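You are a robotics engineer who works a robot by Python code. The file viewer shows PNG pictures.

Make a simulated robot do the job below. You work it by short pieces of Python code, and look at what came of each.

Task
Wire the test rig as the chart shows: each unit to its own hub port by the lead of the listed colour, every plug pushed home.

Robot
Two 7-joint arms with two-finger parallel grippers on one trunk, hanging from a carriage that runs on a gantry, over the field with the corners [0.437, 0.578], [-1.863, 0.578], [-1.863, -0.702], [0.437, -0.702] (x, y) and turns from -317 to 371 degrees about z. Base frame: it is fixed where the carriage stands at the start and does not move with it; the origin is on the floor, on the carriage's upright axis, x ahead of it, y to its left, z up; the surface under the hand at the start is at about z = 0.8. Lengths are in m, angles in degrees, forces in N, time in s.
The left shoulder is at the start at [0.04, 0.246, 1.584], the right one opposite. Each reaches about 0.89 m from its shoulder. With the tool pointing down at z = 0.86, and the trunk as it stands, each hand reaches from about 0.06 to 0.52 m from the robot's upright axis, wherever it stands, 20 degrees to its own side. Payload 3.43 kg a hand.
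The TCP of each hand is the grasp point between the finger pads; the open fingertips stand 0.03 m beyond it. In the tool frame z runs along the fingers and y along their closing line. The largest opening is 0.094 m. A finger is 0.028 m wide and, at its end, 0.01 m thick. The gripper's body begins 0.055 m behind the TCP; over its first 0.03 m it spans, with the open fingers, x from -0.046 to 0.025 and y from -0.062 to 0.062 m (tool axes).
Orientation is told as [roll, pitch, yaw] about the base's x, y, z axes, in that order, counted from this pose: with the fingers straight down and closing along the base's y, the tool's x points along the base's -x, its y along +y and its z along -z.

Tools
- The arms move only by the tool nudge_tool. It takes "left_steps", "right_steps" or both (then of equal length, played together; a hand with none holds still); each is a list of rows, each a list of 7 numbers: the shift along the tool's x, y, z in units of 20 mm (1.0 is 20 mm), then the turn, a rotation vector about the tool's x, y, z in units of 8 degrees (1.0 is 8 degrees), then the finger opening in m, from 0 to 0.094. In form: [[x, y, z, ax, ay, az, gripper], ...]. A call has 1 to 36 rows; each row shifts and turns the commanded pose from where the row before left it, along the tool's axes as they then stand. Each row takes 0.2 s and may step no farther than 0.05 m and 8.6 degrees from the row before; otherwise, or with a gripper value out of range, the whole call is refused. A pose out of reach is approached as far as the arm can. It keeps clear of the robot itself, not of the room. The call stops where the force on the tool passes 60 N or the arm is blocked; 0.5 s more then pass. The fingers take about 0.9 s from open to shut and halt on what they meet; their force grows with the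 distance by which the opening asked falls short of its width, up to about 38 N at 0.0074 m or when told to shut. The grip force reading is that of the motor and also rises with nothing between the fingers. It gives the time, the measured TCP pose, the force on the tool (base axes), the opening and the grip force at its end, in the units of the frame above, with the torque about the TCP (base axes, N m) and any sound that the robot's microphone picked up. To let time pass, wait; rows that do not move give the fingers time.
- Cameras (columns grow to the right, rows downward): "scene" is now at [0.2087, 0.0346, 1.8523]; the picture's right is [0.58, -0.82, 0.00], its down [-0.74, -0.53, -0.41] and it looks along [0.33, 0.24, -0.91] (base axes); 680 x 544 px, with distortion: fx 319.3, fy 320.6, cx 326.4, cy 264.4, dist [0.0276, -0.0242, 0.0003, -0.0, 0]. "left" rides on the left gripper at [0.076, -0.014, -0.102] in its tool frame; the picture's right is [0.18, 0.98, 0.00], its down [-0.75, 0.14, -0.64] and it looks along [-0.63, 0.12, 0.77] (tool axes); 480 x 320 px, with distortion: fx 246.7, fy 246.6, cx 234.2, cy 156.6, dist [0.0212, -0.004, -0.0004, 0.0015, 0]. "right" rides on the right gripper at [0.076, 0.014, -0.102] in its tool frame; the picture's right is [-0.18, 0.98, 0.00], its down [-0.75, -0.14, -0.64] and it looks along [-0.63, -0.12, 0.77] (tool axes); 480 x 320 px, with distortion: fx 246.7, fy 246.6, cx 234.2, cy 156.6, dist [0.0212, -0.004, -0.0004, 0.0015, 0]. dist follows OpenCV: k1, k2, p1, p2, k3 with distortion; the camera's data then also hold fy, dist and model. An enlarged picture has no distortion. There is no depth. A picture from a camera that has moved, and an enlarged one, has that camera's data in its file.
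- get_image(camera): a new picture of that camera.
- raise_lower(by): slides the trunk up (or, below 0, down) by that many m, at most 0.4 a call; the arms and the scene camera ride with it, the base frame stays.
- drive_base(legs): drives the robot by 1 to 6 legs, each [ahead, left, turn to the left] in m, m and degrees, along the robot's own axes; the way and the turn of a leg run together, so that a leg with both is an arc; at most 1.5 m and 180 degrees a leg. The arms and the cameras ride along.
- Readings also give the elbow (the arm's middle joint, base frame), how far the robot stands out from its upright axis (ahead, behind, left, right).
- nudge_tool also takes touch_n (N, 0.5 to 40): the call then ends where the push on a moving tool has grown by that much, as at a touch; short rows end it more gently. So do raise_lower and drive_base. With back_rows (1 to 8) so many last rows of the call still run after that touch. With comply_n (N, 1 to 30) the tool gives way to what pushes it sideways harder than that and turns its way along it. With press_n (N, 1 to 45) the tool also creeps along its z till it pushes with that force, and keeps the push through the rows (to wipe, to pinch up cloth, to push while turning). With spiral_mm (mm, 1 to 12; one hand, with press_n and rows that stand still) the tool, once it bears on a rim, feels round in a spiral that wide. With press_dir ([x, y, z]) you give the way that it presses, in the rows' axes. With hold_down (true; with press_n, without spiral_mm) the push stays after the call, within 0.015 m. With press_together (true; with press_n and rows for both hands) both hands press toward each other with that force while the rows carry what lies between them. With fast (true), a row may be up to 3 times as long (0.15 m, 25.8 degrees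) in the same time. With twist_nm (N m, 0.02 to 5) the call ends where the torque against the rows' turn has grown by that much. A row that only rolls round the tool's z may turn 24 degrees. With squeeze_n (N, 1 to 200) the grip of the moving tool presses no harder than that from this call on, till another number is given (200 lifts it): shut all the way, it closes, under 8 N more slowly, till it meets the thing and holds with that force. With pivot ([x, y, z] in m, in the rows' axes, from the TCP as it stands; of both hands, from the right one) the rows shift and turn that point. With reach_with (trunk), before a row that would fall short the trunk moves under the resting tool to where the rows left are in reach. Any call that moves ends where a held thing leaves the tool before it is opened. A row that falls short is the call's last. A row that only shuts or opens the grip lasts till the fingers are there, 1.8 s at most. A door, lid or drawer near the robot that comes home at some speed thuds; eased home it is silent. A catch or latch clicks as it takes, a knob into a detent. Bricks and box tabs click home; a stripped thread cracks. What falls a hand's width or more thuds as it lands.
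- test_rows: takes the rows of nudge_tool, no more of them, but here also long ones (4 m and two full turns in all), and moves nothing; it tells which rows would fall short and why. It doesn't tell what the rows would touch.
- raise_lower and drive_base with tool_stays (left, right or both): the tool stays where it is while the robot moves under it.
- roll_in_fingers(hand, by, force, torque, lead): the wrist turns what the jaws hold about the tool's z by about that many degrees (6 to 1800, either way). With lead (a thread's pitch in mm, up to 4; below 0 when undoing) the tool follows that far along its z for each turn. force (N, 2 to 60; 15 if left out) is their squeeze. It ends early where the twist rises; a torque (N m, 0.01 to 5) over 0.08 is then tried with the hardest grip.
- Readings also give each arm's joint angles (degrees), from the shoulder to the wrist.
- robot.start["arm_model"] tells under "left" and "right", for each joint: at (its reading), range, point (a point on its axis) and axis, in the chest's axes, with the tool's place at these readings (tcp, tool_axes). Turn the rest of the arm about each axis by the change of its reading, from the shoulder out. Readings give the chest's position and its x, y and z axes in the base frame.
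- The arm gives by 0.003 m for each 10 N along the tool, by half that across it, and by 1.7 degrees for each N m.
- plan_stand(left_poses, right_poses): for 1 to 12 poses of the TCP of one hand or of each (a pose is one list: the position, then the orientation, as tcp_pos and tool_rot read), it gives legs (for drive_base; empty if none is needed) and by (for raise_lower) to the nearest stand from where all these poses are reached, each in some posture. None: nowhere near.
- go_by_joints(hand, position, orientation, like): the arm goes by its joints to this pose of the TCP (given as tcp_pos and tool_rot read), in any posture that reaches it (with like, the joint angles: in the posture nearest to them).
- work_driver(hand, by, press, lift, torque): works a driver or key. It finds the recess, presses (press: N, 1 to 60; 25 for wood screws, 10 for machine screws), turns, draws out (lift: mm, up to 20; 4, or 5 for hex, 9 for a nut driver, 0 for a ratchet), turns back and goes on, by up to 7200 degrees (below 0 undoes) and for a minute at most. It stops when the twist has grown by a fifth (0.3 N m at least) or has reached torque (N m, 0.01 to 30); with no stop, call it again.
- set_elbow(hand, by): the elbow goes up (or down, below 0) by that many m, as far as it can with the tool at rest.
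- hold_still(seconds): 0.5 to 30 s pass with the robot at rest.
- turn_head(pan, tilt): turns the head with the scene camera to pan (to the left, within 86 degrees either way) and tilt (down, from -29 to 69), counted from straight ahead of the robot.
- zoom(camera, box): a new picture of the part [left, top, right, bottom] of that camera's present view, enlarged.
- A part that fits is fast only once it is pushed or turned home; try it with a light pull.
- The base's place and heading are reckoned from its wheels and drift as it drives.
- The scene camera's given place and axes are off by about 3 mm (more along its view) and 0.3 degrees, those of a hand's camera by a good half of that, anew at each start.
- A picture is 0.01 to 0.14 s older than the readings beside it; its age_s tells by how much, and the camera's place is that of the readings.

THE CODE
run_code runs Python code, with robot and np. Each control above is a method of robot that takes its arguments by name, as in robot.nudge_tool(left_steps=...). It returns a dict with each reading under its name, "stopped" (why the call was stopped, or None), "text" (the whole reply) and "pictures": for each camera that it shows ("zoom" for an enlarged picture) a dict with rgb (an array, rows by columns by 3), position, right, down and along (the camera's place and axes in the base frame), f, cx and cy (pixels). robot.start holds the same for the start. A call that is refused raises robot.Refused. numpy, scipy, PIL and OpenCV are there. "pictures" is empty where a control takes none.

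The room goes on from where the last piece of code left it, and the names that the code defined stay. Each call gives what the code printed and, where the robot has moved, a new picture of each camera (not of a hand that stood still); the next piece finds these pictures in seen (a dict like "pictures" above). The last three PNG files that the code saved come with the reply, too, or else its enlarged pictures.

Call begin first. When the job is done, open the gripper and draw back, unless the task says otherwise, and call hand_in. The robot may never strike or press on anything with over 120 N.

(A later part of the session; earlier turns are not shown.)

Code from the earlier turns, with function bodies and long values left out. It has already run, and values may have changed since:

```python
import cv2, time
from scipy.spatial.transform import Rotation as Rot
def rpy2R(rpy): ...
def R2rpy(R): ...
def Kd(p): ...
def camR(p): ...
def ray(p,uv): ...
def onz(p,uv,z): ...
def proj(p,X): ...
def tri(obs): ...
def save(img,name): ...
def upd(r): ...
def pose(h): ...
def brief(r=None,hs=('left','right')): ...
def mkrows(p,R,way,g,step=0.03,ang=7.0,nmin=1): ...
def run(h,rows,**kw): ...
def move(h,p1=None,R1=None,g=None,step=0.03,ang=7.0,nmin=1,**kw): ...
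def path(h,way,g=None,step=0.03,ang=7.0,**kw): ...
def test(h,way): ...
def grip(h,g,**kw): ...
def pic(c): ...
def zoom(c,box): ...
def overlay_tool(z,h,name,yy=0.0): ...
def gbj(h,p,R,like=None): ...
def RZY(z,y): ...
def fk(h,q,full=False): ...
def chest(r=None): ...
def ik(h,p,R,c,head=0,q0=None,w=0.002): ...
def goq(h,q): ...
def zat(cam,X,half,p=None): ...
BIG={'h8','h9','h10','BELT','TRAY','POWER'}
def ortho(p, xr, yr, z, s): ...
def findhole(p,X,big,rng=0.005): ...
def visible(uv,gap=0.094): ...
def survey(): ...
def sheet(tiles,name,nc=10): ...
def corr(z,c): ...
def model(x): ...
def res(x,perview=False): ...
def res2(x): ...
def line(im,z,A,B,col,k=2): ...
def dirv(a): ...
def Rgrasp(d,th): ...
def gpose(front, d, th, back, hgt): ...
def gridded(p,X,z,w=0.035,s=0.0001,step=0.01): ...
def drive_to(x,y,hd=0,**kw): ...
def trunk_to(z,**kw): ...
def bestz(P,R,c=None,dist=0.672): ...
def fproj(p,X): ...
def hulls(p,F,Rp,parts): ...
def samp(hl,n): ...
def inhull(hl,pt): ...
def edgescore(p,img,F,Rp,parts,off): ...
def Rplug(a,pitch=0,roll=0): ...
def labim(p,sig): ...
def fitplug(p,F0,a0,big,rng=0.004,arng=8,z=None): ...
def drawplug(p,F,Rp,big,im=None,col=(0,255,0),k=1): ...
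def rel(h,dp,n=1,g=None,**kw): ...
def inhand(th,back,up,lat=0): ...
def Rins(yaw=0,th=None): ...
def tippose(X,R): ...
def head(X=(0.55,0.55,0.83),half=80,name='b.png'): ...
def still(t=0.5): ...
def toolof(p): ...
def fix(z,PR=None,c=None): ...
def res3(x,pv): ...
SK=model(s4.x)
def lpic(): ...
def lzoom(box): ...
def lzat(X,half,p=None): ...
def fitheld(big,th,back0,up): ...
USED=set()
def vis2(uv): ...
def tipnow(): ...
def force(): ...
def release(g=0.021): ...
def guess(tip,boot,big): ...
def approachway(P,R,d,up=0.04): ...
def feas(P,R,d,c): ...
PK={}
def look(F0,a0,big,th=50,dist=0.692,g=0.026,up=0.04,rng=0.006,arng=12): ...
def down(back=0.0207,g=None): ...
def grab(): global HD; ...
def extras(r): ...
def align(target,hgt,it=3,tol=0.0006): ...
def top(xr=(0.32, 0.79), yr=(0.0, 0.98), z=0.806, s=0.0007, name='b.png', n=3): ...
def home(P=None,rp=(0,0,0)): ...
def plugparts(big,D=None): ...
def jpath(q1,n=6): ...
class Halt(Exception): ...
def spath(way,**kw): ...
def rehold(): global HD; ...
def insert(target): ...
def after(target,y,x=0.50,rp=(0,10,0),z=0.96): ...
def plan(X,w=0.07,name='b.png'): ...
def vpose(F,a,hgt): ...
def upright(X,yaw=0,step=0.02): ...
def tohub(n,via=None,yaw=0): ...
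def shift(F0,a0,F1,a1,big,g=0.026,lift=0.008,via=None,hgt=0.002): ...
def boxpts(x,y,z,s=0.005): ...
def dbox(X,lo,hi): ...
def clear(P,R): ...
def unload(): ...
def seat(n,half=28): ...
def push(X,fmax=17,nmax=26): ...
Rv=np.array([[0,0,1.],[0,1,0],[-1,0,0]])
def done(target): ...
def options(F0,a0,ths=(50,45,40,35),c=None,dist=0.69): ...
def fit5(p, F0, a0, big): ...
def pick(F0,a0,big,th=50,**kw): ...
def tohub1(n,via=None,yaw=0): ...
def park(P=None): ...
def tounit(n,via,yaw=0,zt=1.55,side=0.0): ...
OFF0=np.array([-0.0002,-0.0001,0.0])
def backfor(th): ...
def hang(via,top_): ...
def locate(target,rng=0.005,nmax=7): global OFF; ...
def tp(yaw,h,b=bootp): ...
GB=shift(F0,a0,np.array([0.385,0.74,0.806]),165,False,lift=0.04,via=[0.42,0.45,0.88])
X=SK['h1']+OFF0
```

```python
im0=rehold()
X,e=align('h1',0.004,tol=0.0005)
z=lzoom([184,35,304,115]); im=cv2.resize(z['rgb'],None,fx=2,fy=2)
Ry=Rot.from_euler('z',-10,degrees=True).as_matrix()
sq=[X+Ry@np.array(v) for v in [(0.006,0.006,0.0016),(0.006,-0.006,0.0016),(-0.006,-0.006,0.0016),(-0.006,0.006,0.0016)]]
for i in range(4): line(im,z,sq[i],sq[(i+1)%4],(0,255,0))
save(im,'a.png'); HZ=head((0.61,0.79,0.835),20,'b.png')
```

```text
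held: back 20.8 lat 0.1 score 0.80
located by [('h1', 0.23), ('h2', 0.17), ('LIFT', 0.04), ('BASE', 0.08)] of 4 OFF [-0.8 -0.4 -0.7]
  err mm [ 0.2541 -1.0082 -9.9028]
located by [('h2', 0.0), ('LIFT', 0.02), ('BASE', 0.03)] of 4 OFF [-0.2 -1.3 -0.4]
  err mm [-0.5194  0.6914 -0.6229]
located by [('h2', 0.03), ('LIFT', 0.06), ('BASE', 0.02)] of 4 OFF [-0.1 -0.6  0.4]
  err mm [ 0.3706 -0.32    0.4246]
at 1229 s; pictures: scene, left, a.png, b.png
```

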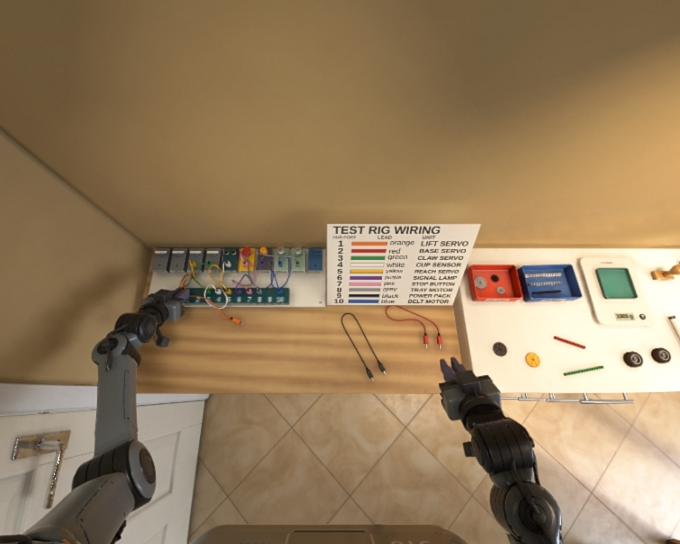

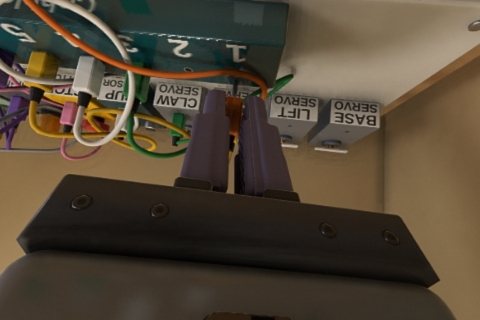

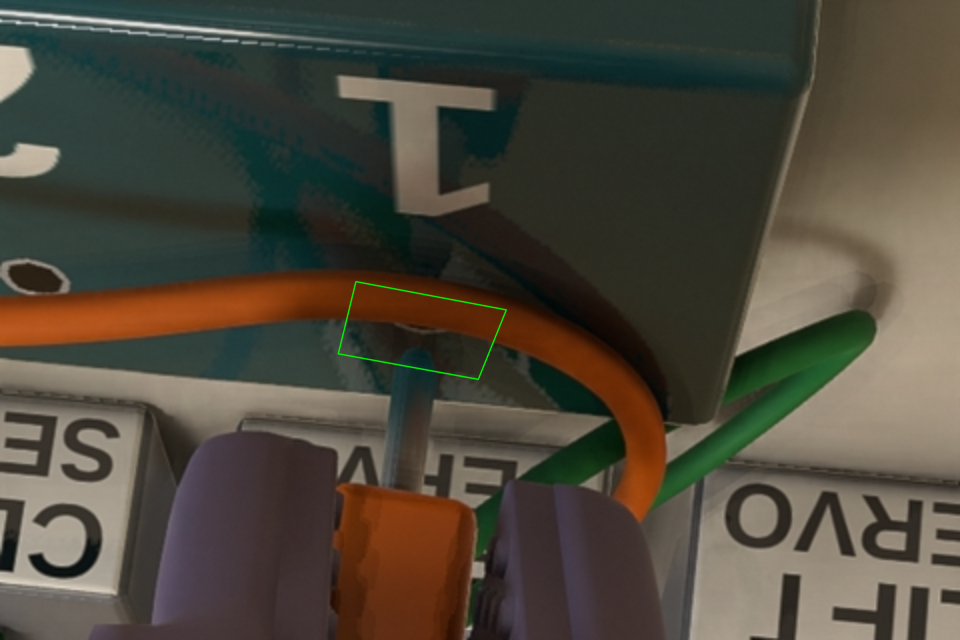

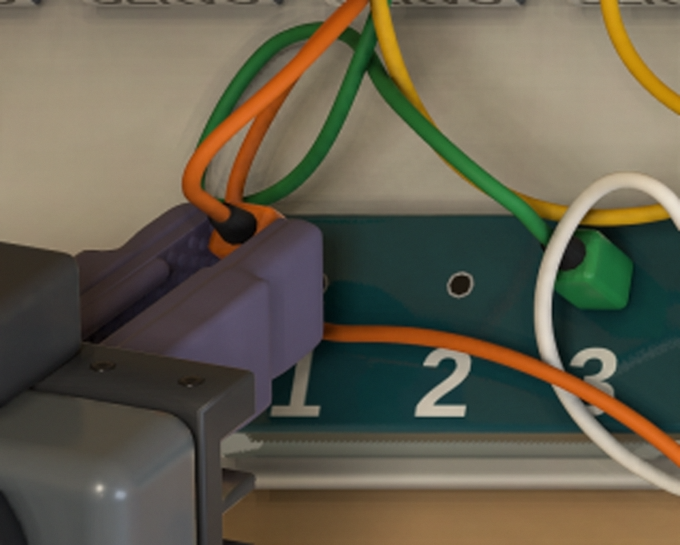

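```python
def done(target,yaw=0):
    USED.add(target); release(); X,T=locate(target,rng=0.005); z=seat(target,40)
    save(np.hstack([z['rgb'],drawplug(z,X,Rot.from_euler('z',yaw,degrees=True).as_matrix()@Rv,target in BIG)]),'c.png')
    P,R=pose('left'); spath([(P+[-0.025,0,0.05],R)],touch_n=5); still()
if insert('h1'):
    done('h1',-10); park([0.36,0.40,1.02]); im=top(yr=(0.45,0.97),n=3)
```

```text
located by [('h2', 0.02), ('LIFT', 0.02), ('BASE', 0.02)] of 4 OFF [-0.1 -0.6  0.4]
  err mm [ 0.3705 -0.3398  0.4244]
located by [('h2', 0.02), ('LIFT', 0.02), ('BASE', 0.02)] of 4 OFF [-0.1 -0.6  0.4]
  err mm [ 0.3705 -0.3746  0.4244]
located by [('h2', 0.01), ('LIFT', 0.05), ('BASE', 0.04)] of 4 OFF [0.3 0.  0.2]
  err mm [-0.8071  0.719  -0.4632]
located by [('h2', 0.02), ('LIFT', 0.06), ('BASE', 0.04)] of 4 OFF [-0.3 -1.   0.1]
  err mm [ 0.2691 -0.2995  0.5544]
tip-X [ 1.0622  1.1054 -3.5972] [-1.25  0.25  0.45]
4.6:(-1,0,2) 5.2:(-1,0,4) 7.1:(-1,1,3) 8.3:(-1,0,3) 7.4:(-2,0,5) 7.2:(-3,-1,7) 10.5:(-3,-0,9) 10.5:(-3,-2,8) 13.7:(-2,-1,8)* 13.9:(-2,-2,9) 14.0:(-3,-1,12) 14.1:(-6,-2,18)
heard [('heard', 'snap')] depth 14.1 of 14.0 gap 0.0109
OK
unloaded [ 3.51  1.69 -3.06]
located by [('LIFT', 0.01), ('BASE', 0.01)] of 3 OFF [ 0.3 -0.4  0. ]
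at 1258 s; pictures: scene, left, a.png, c.png, b.png
```

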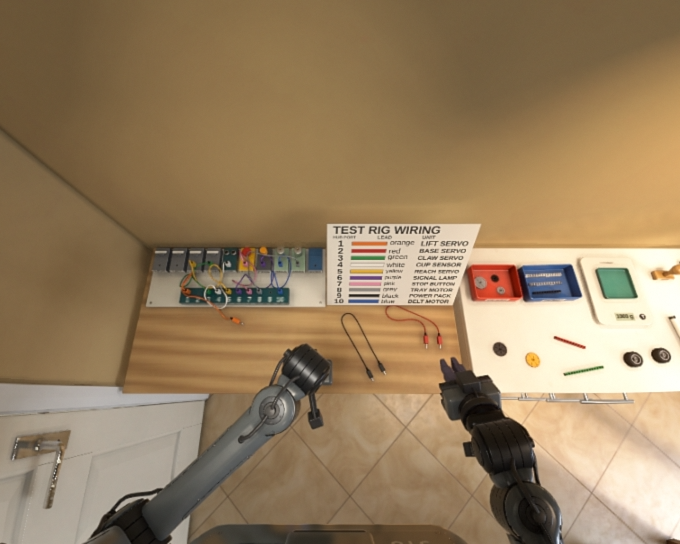

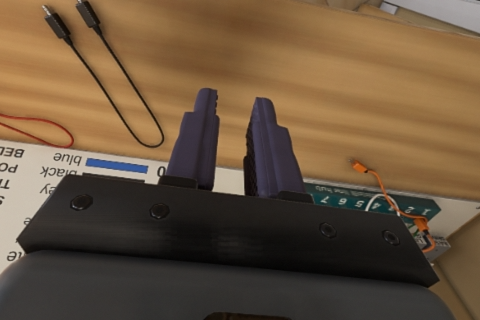

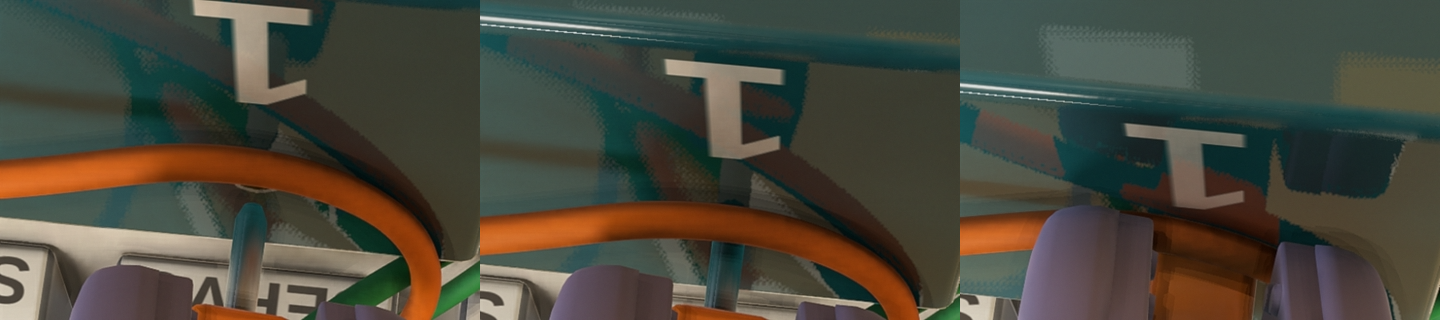

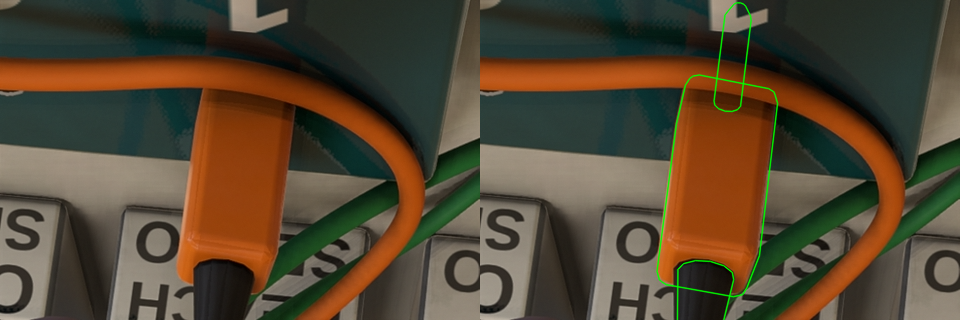

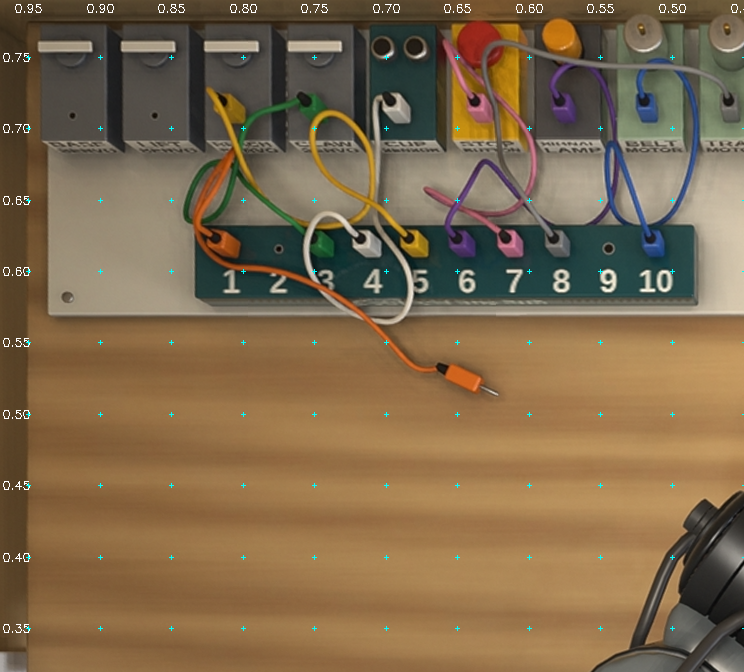

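```python
r=home([0.48,0.64,0.97],(0,0,40)); still()
F0,a0=guess((0.513,0.621),(0.533,0.664),False); print(clear(*vpose(F0,a0,0.002)))
GB=shift(F0,a0,np.array([0.375,0.78,0.806]),190,False,lift=0.03,via=[0.39,0.72,0.93]); print(GB); brief(hs=['left'])
park([0.36,0.40,1.02]); im=top(yr=(0.45,0.97),n=3)
```

```text
{'hub': 53, 'units': 100, 'tops': 127, 'plugs': 20, 'chart': 214, 'wall': 185}
fit [0.5229 0.6342 0.806 ] 244.4 2.72
gap 0.0107
pull [-0.01  0.19 -0.26]
now [0.3783 0.7804 0.806 ] 190.0 2.73
(array([0.3783, 0.7804, 0.806 ]), np.float64(189.95851442226916))
left p [0.3869 0.783  0.8815] rot [-0.2, 0.3, 10.3] F [0.07, 0.03, -0.14] M [-0.01, 0.0, 0.01] gap 0.026 0.0 q [-12.3, -3.3, 33.7, 85.7, -14.8, -73.5, -9.3] elb [0.1053, 0.6008, 1.2044]
  base [0.1122, 0.3597, 0.2] chest [0.1104, 0.361, 1.5409] t 1284.5 STOP: None
   stops so far 2
at 1288 s; pictures: scene, left, a.png, d.png, b.png
```

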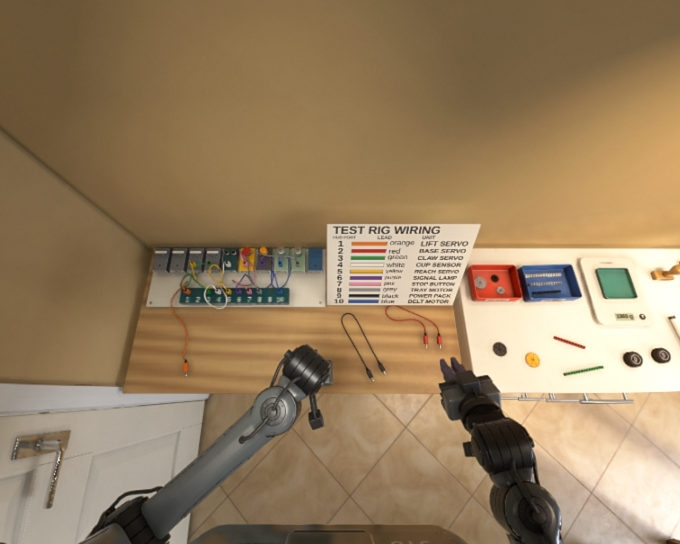

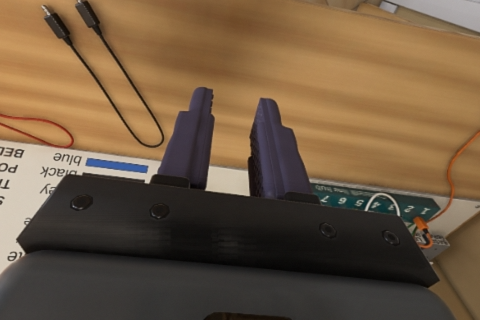

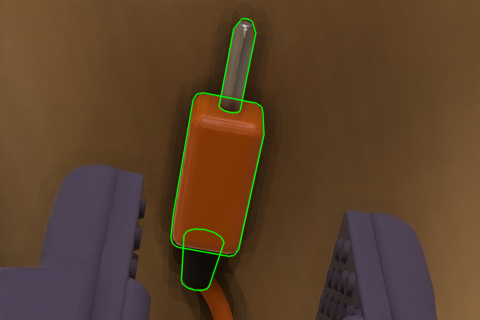

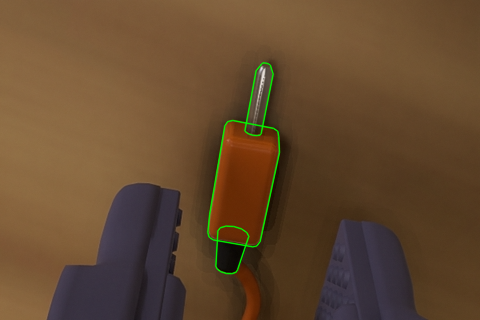

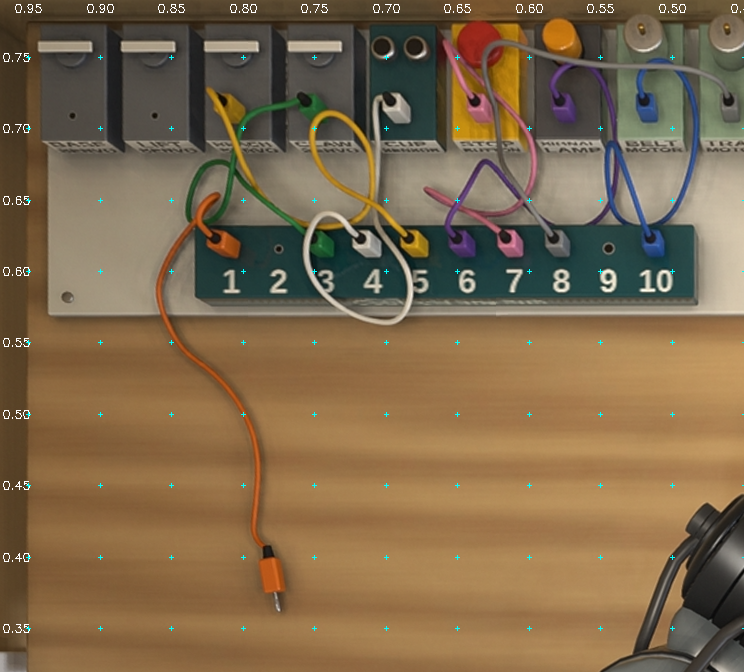

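```python
r=home([0.42,0.74,0.96]); still()
pick(GB[0],GB[1],False,th=50)
tounit('LIFT',[0.52,0.82,0.98],zt=1.51)
```

```text
left p [0.414  0.7866 0.8722] rot [0.1, 50.0, 10.3] F [0.03, -0.06, -0.1] M [0.0, 0.01, 0.0] gap 0.026 0.0 q [28.0, 17.9, 15.9, 17.8, -29.2, -99.6, 15.0] elb [0.326, 0.7215, 1.2494]
  base [0.1122, 0.3597, 0.2] chest [0.1099, 0.361, 1.5157] t 1296.0 STOP: None
   stops so far 2
fit [0.3773 0.7798 0.806 ] 190.0 2.66
{'hub': 58, 'units': 114, 'tops': 127, 'plugs': 42, 'chart': 381, 'wall': 109}
corner [0.3974 0.783  0.8002] F [0.3  0.07 0.28] touch
fit [0.3781 0.7787 0.8061] 189.8 2.59 back 19.8 side -1.1
gap 0.0109 37.6 [-0.05  0.21  0.17]
gap 0.0109 [0.15 0.18 0.  ] th 50.1002918634357
held: back 20.2 lat -0.4 score 0.74
tip min z on the way 0.830
left p [0.6779 0.8497 0.9009] rot [-0.1, -40.0, 0.3] F [0.18, 0.13, 0.46] M [-0.01, 0.0, 0.0] gap 0.0109 38.0 q [17.9, 13.0, 31.0, 45.9, -25.3, -30.0, -12.4] elb [0.2766, 0.6992, 1.2085]
  base [0.1122, 0.3597, 0.2] chest [0.111, 0.3598, 1.5125] t 1318.2 STOP: None
   stops so far 2
held: back 20.1 lat -0.3 score 0.82
at 1318 s; pictures: scene, right, left, c.png, a.png, b.png
```

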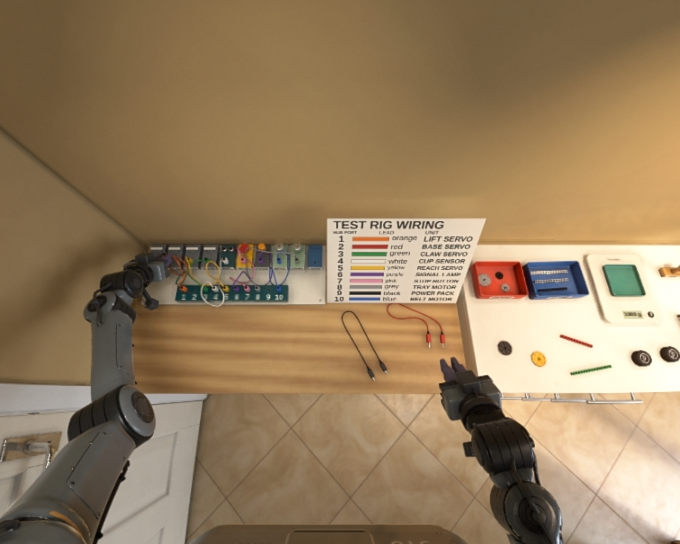

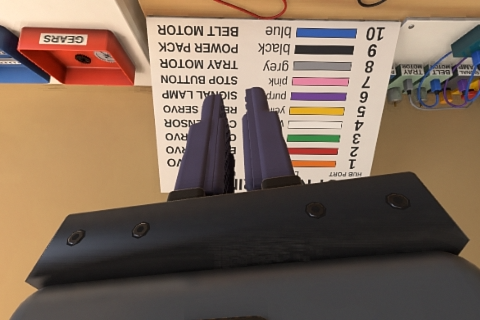

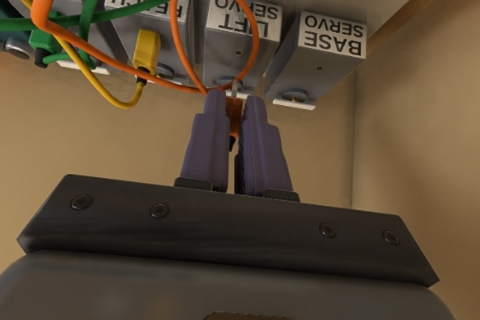

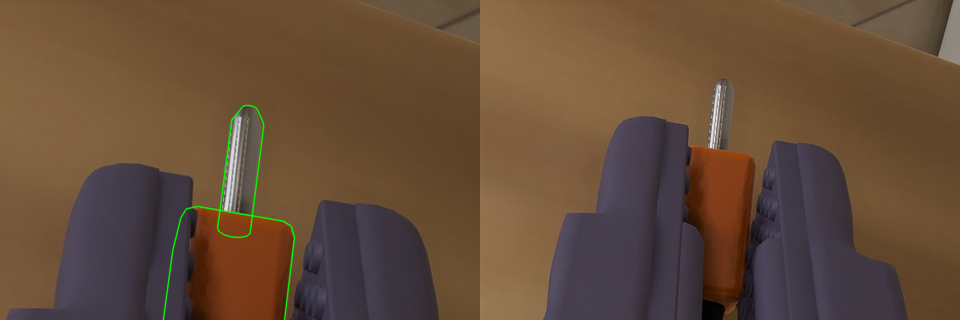

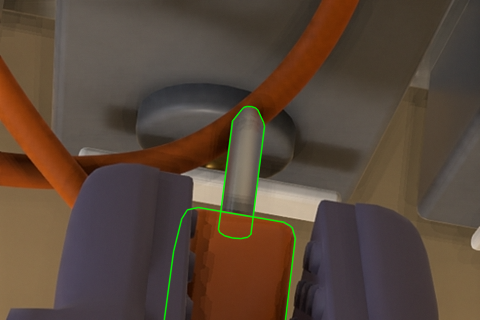

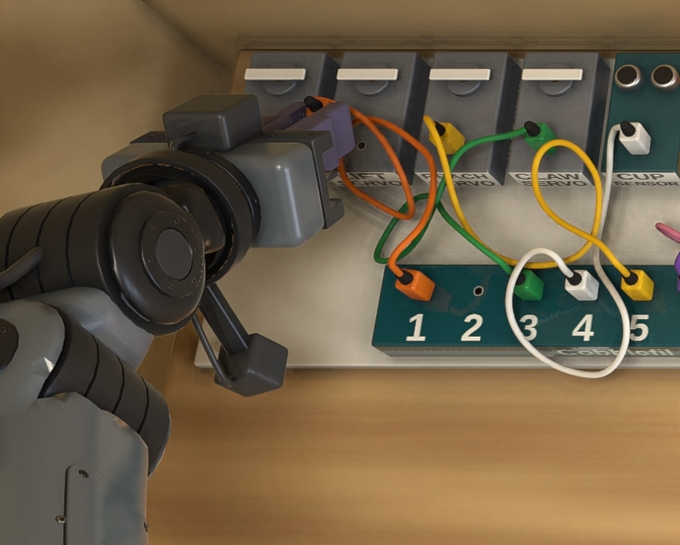

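```python
def foot(X,yaw=0,name='a.png'):
    z=lzoom([184,35,304,115]); im=cv2.resize(z['rgb'],None,fx=2,fy=2)
    Ry=Rot.from_euler('z',yaw,degrees=True).as_matrix()
    sq=[X+Ry@np.array(v) for v in [(0.006,0.006,0.0),(0.006,-0.006,0.0),(-0.006,-0.006,0.0),(-0.006,0.006,0.0)]]
    for i in range(4): line(im,z,sq[i],sq[(i+1)%4],(0,255,0))
    save(im,name)
X,e=align('LIFT',0.004,tol=0.0005); foot(X); HZ=head(X,20,'b.png')
```

```text
located by [('LIFT', 0.05), ('BASE', 0.04)] of 3 OFF [ 0.2 -0.5  0.1]
  err mm [ -1.2225  -0.8434 -14.6548]
located by [('LIFT', 0.03), ('BASE', 0.01)] of 2 OFF [ 0.2 -0.3  0.2]
  err mm [-0.9015 -0.0005  0.2819]
located by [('LIFT', 0.02), ('BASE', 0.02)] of 3 OFF [-0.3 -0.9 -0.7]
  err mm [ 0.2169  0.0764 -0.5896]
at 1321 s; pictures: scene, left, a.png, b.png
```

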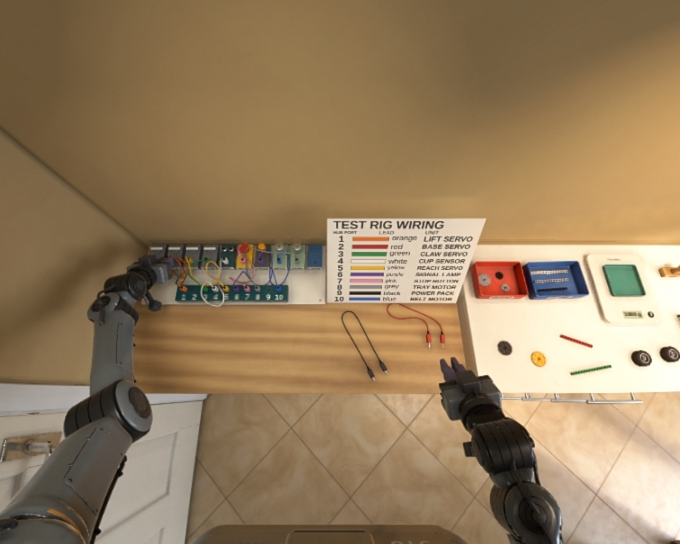

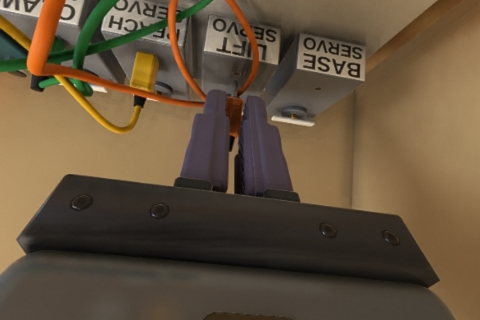

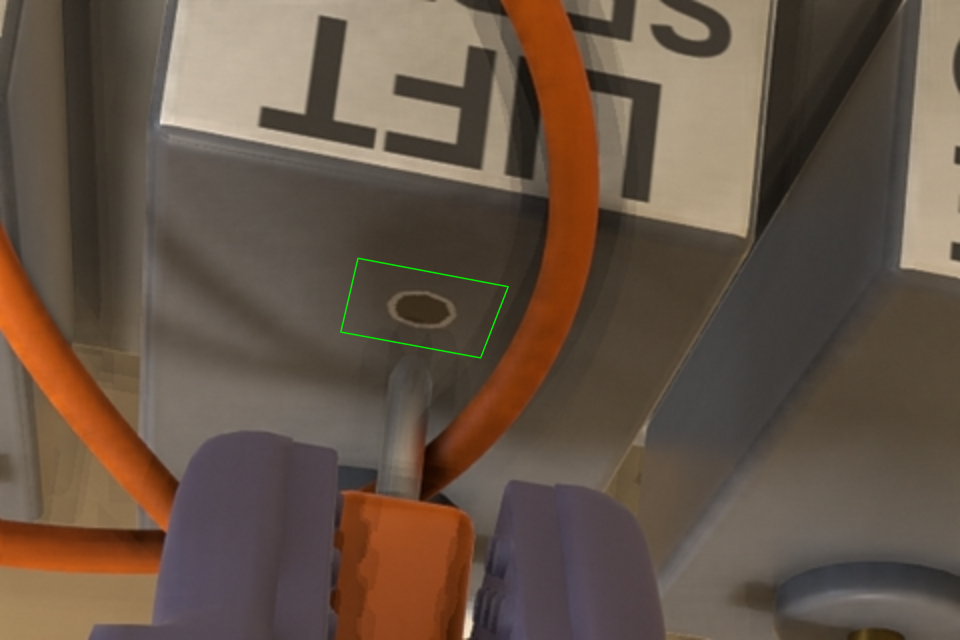

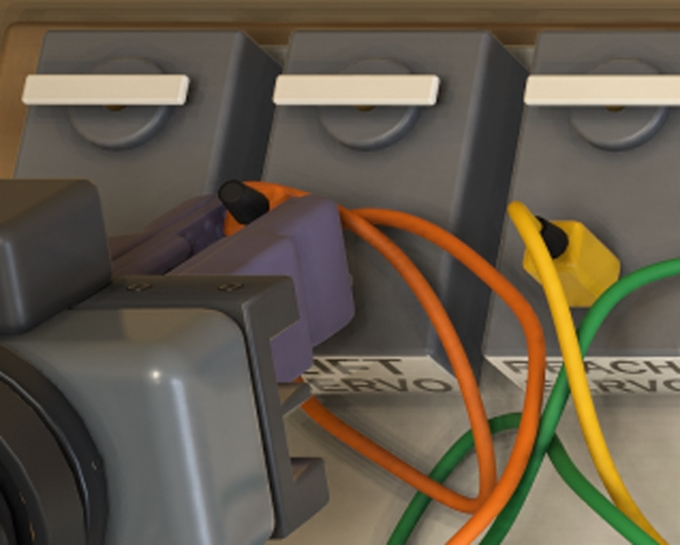

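```python
if insert('LIFT'):
    done('LIFT'); spath([([0.50,0.74,1.02],rpy2R([0,-15,0]))]); park([0.38,0.42,1.02]); im=top(yr=(0.45,0.97),n=3)
```

```text
located by [('LIFT', 0.02), ('BASE', 0.02)] of 3 OFF [-0.3 -0.9 -0.7]
  err mm [ 0.2169  0.0764 -0.5896]
tip-X [-0.8492  0.5245 -4.2233] [ 1.21 -0.65  1.87]
4.3:(-0,-1,4) 5.4:(1,0,1) 7.4:(-1,-1,4) 6.9:(-3,-1,6) 7.7:(-3,-1,8) 9.5:(-3,-1,9) 9.4:(-3,-1,10) 11.1:(-4,-2,12) 11.5:(-5,-2,14) 11.7:(-7,-4,18)*
heard [('heard', 'snap')] depth 11.7 of 14.0 gap 0.0109
NOT HOME
at 1333 s; pictures: scene, left, a.png
```

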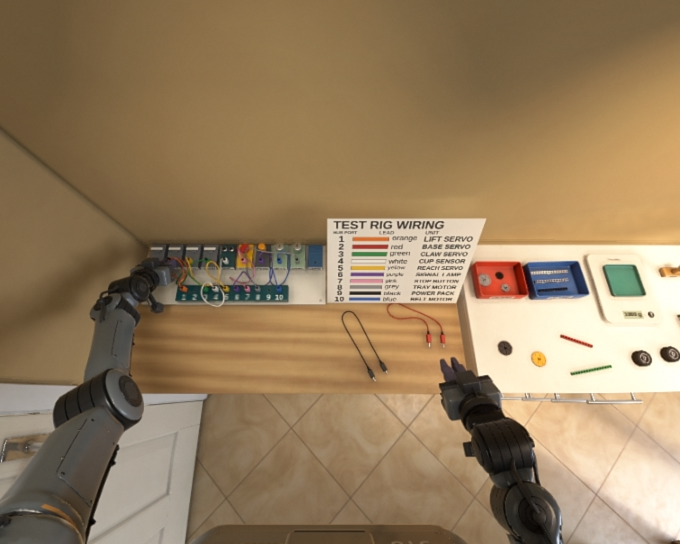

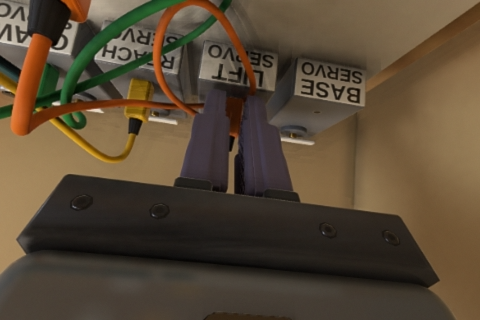

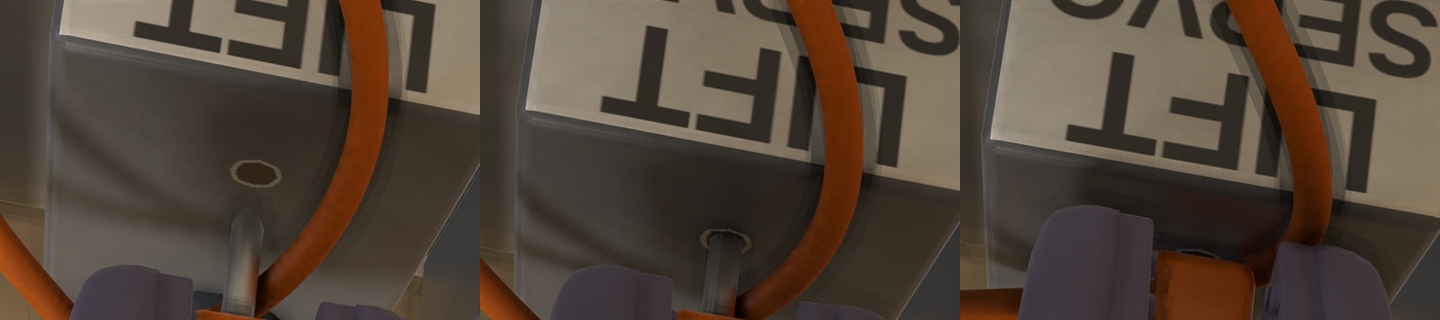

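```python
X=PK['X']
unload(); log=[]
for i in range(14):
    f=force(); lat=np.clip(f[:2]*0.0001,-0.0004,0.0004)
    rel('left',[lat[0],lat[1],0.0015]); still(); dep=(X-tipnow())[2]; log.append('%.1f:%s'%(dep*1e3,np.round(force())))
    if dep<-0.003: break
print(log); rehold(); X,T=locate('LIFT'); print((X-tipnow())*1000); foot(X); HZ=head(X,20,'b.png')
```

```text
unloaded [3.2 1.7 0.2]
['10.5:[ 2.  2. -2.]', '10.1:[ 3.  3. -3.]', '9.7:[ 5.  3. -8.]', '6.7:[ 3.  1. -3.]', '7.3:[ 1.  1. -3.]', '3.2:[ 0. -0. -0.]', '2.9:[0. 0. 0.]', '1.2:[-0.  0.  0.]', '-1.3:[ 0. -0.  0.]', '-3.6:[-0. -0. -0.]']
held: back 20.1 lat -0.1 score 0.66
located by [('LIFT', 0.03), ('BASE', 0.04)] of 3 OFF [-0.1  0.1  0.7]
[-0.2089  0.2473 -2.2422]
at 1349 s; pictures: scene, left, a.png, b.png
```

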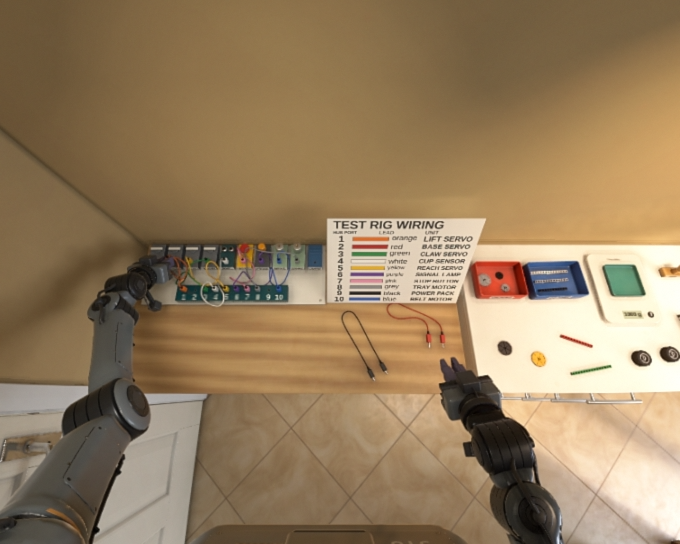

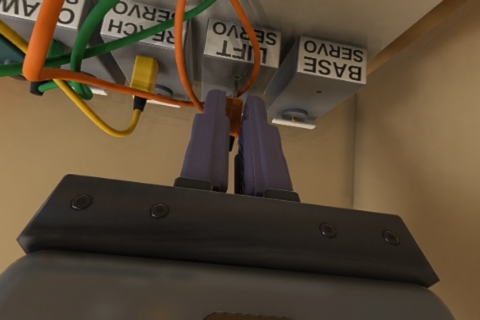

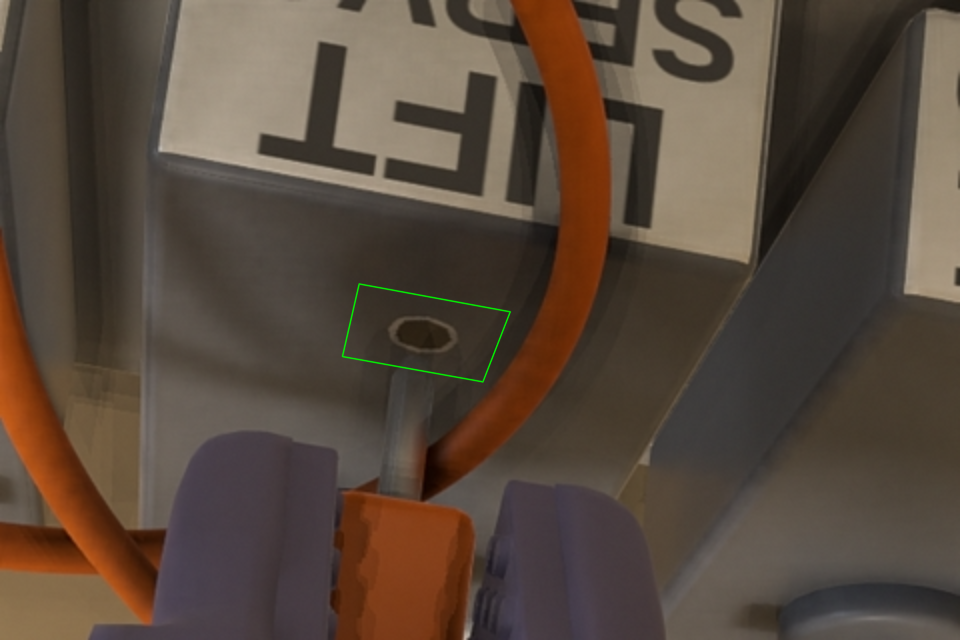

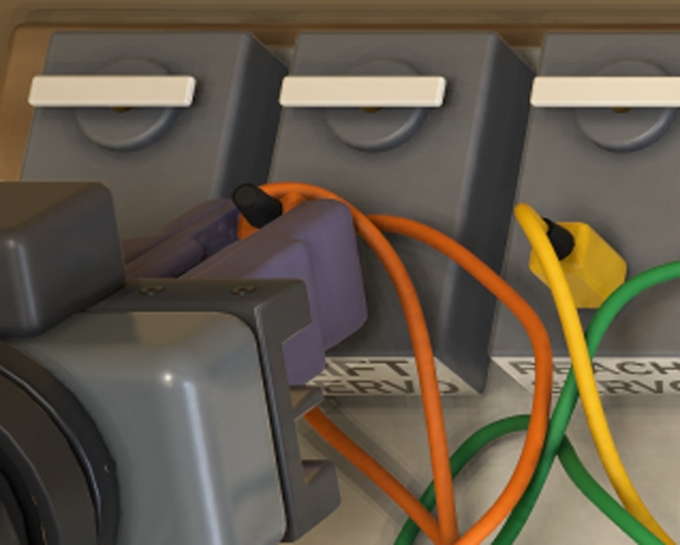

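```python
X=SK['LIFT']+OFF0
spath([tippose(X+[0,0,0.03],Rins()),tippose(X+[-0.06,0.0,0.19],Rins())],step=0.01,touch_n=4); still()
HZ=head((0.65,0.82,0.86),45,'a.png')
spath([tippose([0.58,0.875,0.97],Rins()),tippose([0.60,0.885,0.875],Rins())],step=0.01,touch_n=4); still(); brief(hs=['left'])
HZ=head((0.65,0.82,0.86),45,'b.png')
spath([tippose(X+[-0.03,0.01,0.03],Rins()),tippose(X+[0,0,0.012],Rins())],step=0.008,touch_n=4); still()
HZ=head((0.65,0.82,0.86),45,'c.png')
```

```text
left p [0.5761 0.8869 0.9247] rot [0.4, -39.8, -0.3] F [0.08, 0.15, -0.23] M [0.01, -0.01, 0.0] gap 0.0109 38.4 q [4.3, 8.4, 45.6, 67.4, -39.2, -38.3, -10.4] elb [0.1959, 0.6809, 1.1835]
  base [0.1122, 0.3597, 0.2] chest [0.11, 0.3602, 1.514] t 1366.4 STOP: None
   stops so far 2
at 1372 s; pictures: scene, left, a.png, b.png, c.png
```

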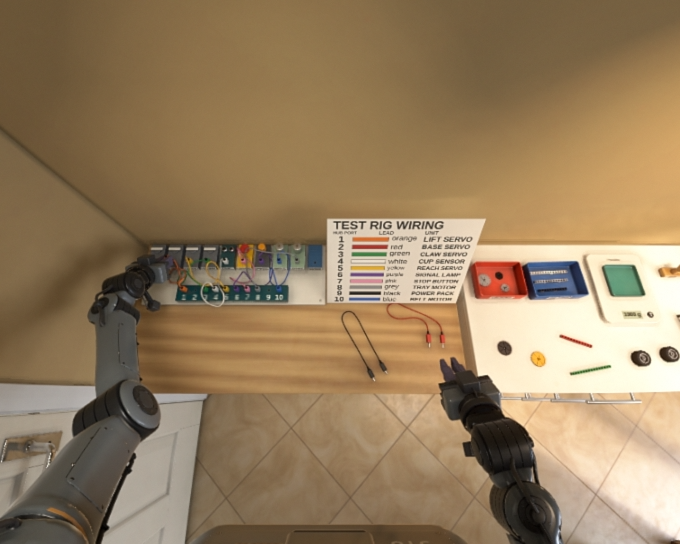

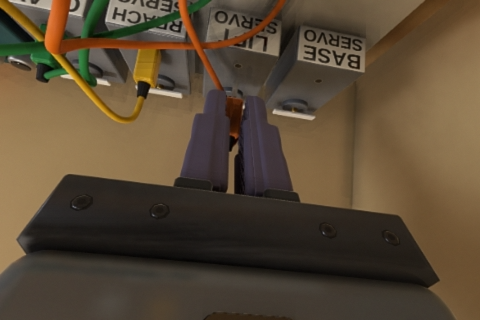

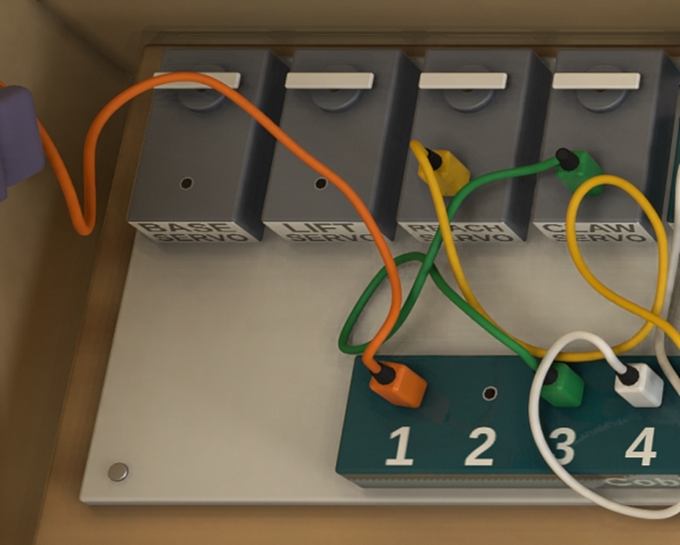

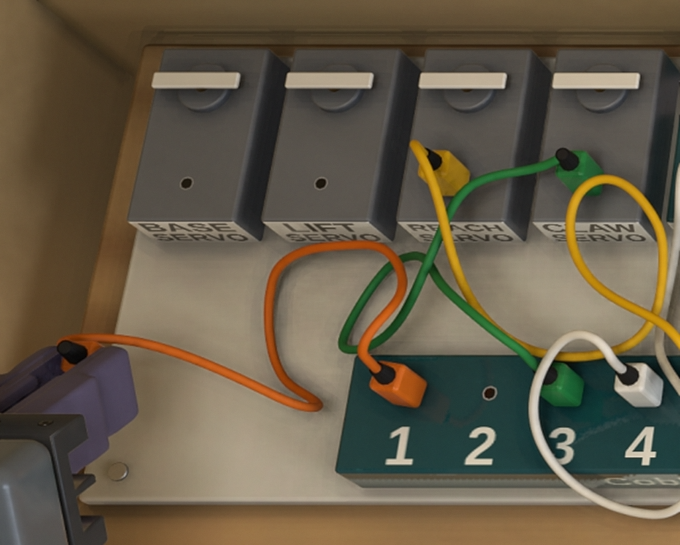

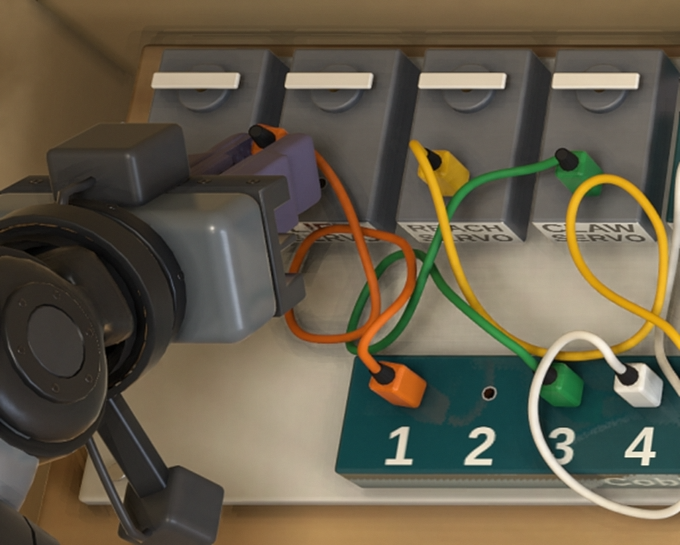

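```python
X,e=align('LIFT',0.004); print(X,e); foot(X)
```

```text
located by [('LIFT', 0.05), ('BASE', 0.06)] of 3 OFF [-1.6 -0.2 -1.4]
  err mm [ 0.8437  0.0895 -6.5973]
located by [('LIFT', 0.03), ('BASE', 0.03)] of 3 OFF [ 0.9 -0.3 -0.5]
  err mm [-0.2378  0.8667 -0.02  ]
located by [('LIFT', 0.03), ('BASE', 0.04)] of 3 OFF [ 0.1  0.5 -0.2]
  err mm [-0.2593 -0.1813  0.0376]
[0.7014 0.8497 0.8338] [-0.0003 -0.0002  0.    ]
at 1374 s; pictures: scene, left, a.png
```

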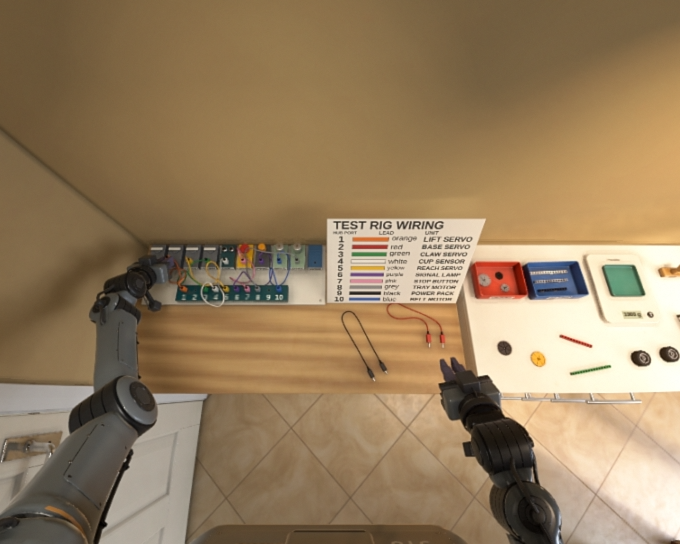

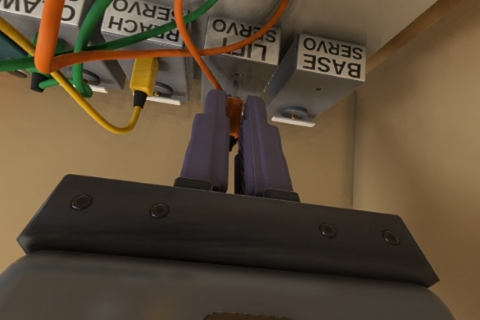

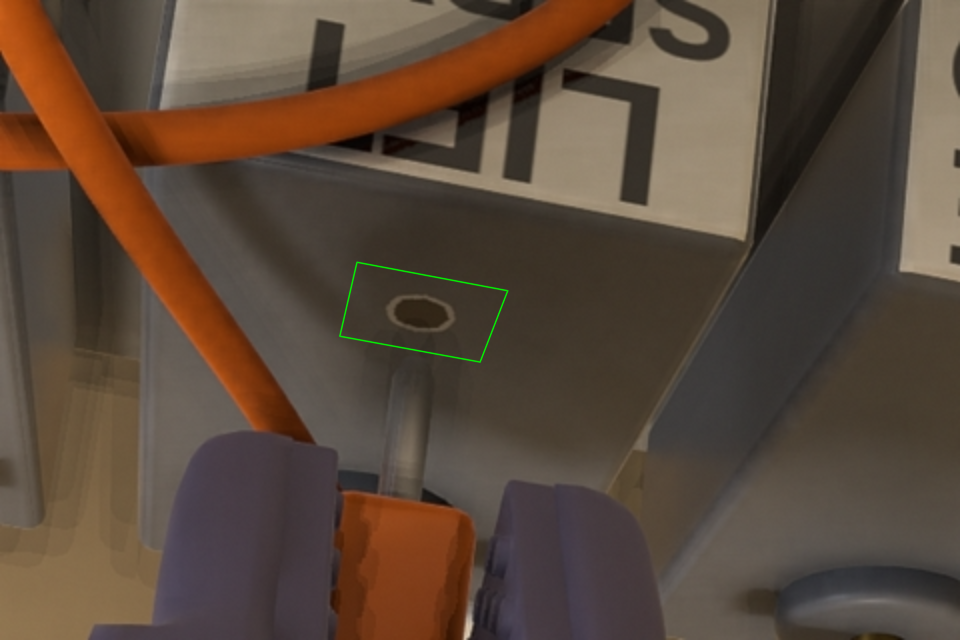

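```python
ok=insert('LIFT'); print(ok)
if ok: done('LIFT')
```

```text
located by [('LIFT', 0.02), ('BASE', 0.02)] of 3 OFF [ 0.1  0.5 -0.3]
  err mm [-0.2699 -0.1734 -0.0121]
tip-X [-1.3626 -1.6206 -2.8012] [1.17 1.   1.59]
2.3:(1,2,2) 2.8:(0,1,2) 4.0:(-1,1,4) 7.4:(1,1,2) 8.0:(-1,-0,5) 8.8:(-2,-1,7) 7.4:(-3,-2,9) 11.9:(-3,-1,8) 12.6:(-3,-2,8)* 14.3:(-4,-2,10) 14.3:(-5,-3,15) 14.4:(-7,-4,20)
heard [('heard', 'snap')] depth 14.4 of 14.0 gap 0.0109
OK
True
unloaded [1.78 2.3  1.3 ]
located by [('BASE', 0.02)] of 1 OFF [ 0.9 -1.2  0.6]
at 1396 s; pictures: scene, left, a.png, c.png
```

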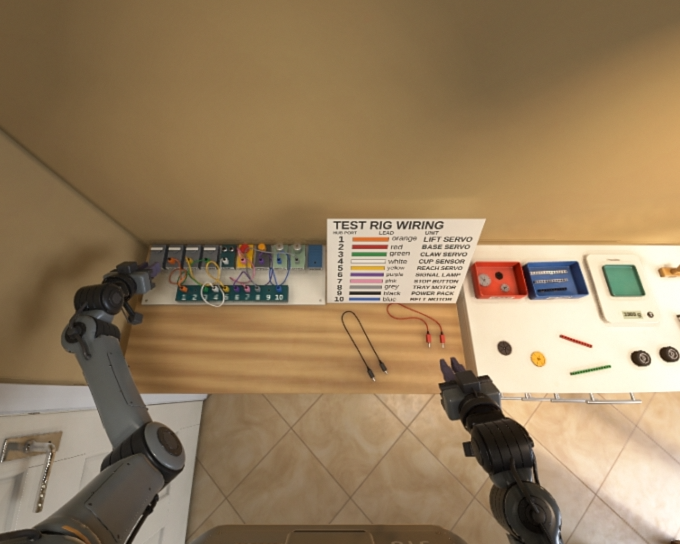

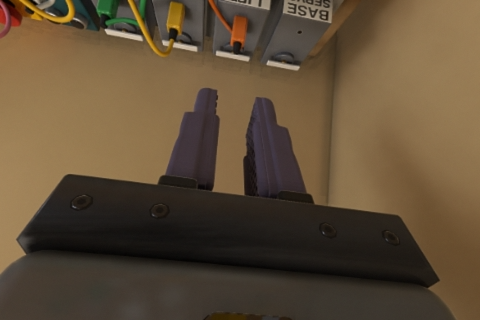

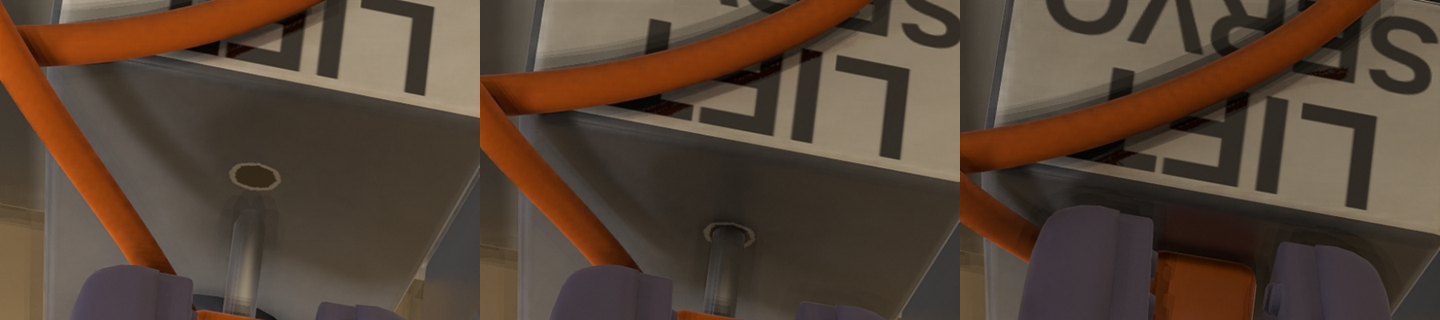

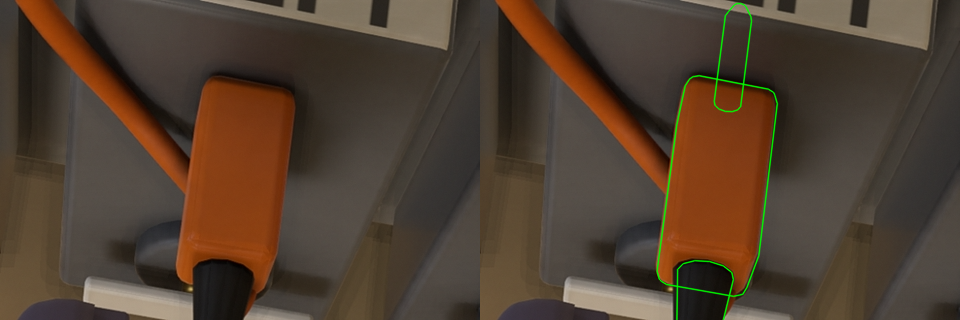

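```python
spath([([0.50,0.74,1.02],rpy2R([0,-15,0]))]); park([0.38,0.42,1.02])
print(brief(), chest())
top(yr=(-0.05,0.65))
```

```text
left p [0.3787 0.4198 1.0194] rot [0.0, -0.2, 0.0] F [0.01, -0.05, -0.5] M [-0.01, 0.01, -0.01] gap 0.0209 0.1 q [-12.1, 11.0, -39.5, 116.0, 2.8, -99.5, 37.9] elb [0.1018, 0.6489, 1.1762]
right p [0.3626 0.0974 1.0643] rot [-8.5, -37.4, 14.9] F [-0.34, -0.2, -0.36] M [0.0, 0.02, -0.01] gap 0.0123 0.0 q [-55.0, 12.6, -0.3, 137.0, 0.7, -43.8, 0.4] elb [-0.1023, 0.041, 1.296]
  base [0.1122, 0.3597, 0.2] chest [0.11, 0.3602, 1.5139] t 1400.6 STOP: None
   stops so far 2
None (array([0.11  , 0.3602, 1.5139]), array([[ 1.   , -0.002,  0.   ],
       [ 0.002,  1.   ,  0.   ],
       [ 0.   ,  0.   ,  1.   ]]))
at 1401 s; pictures: scene, left, b.png
```

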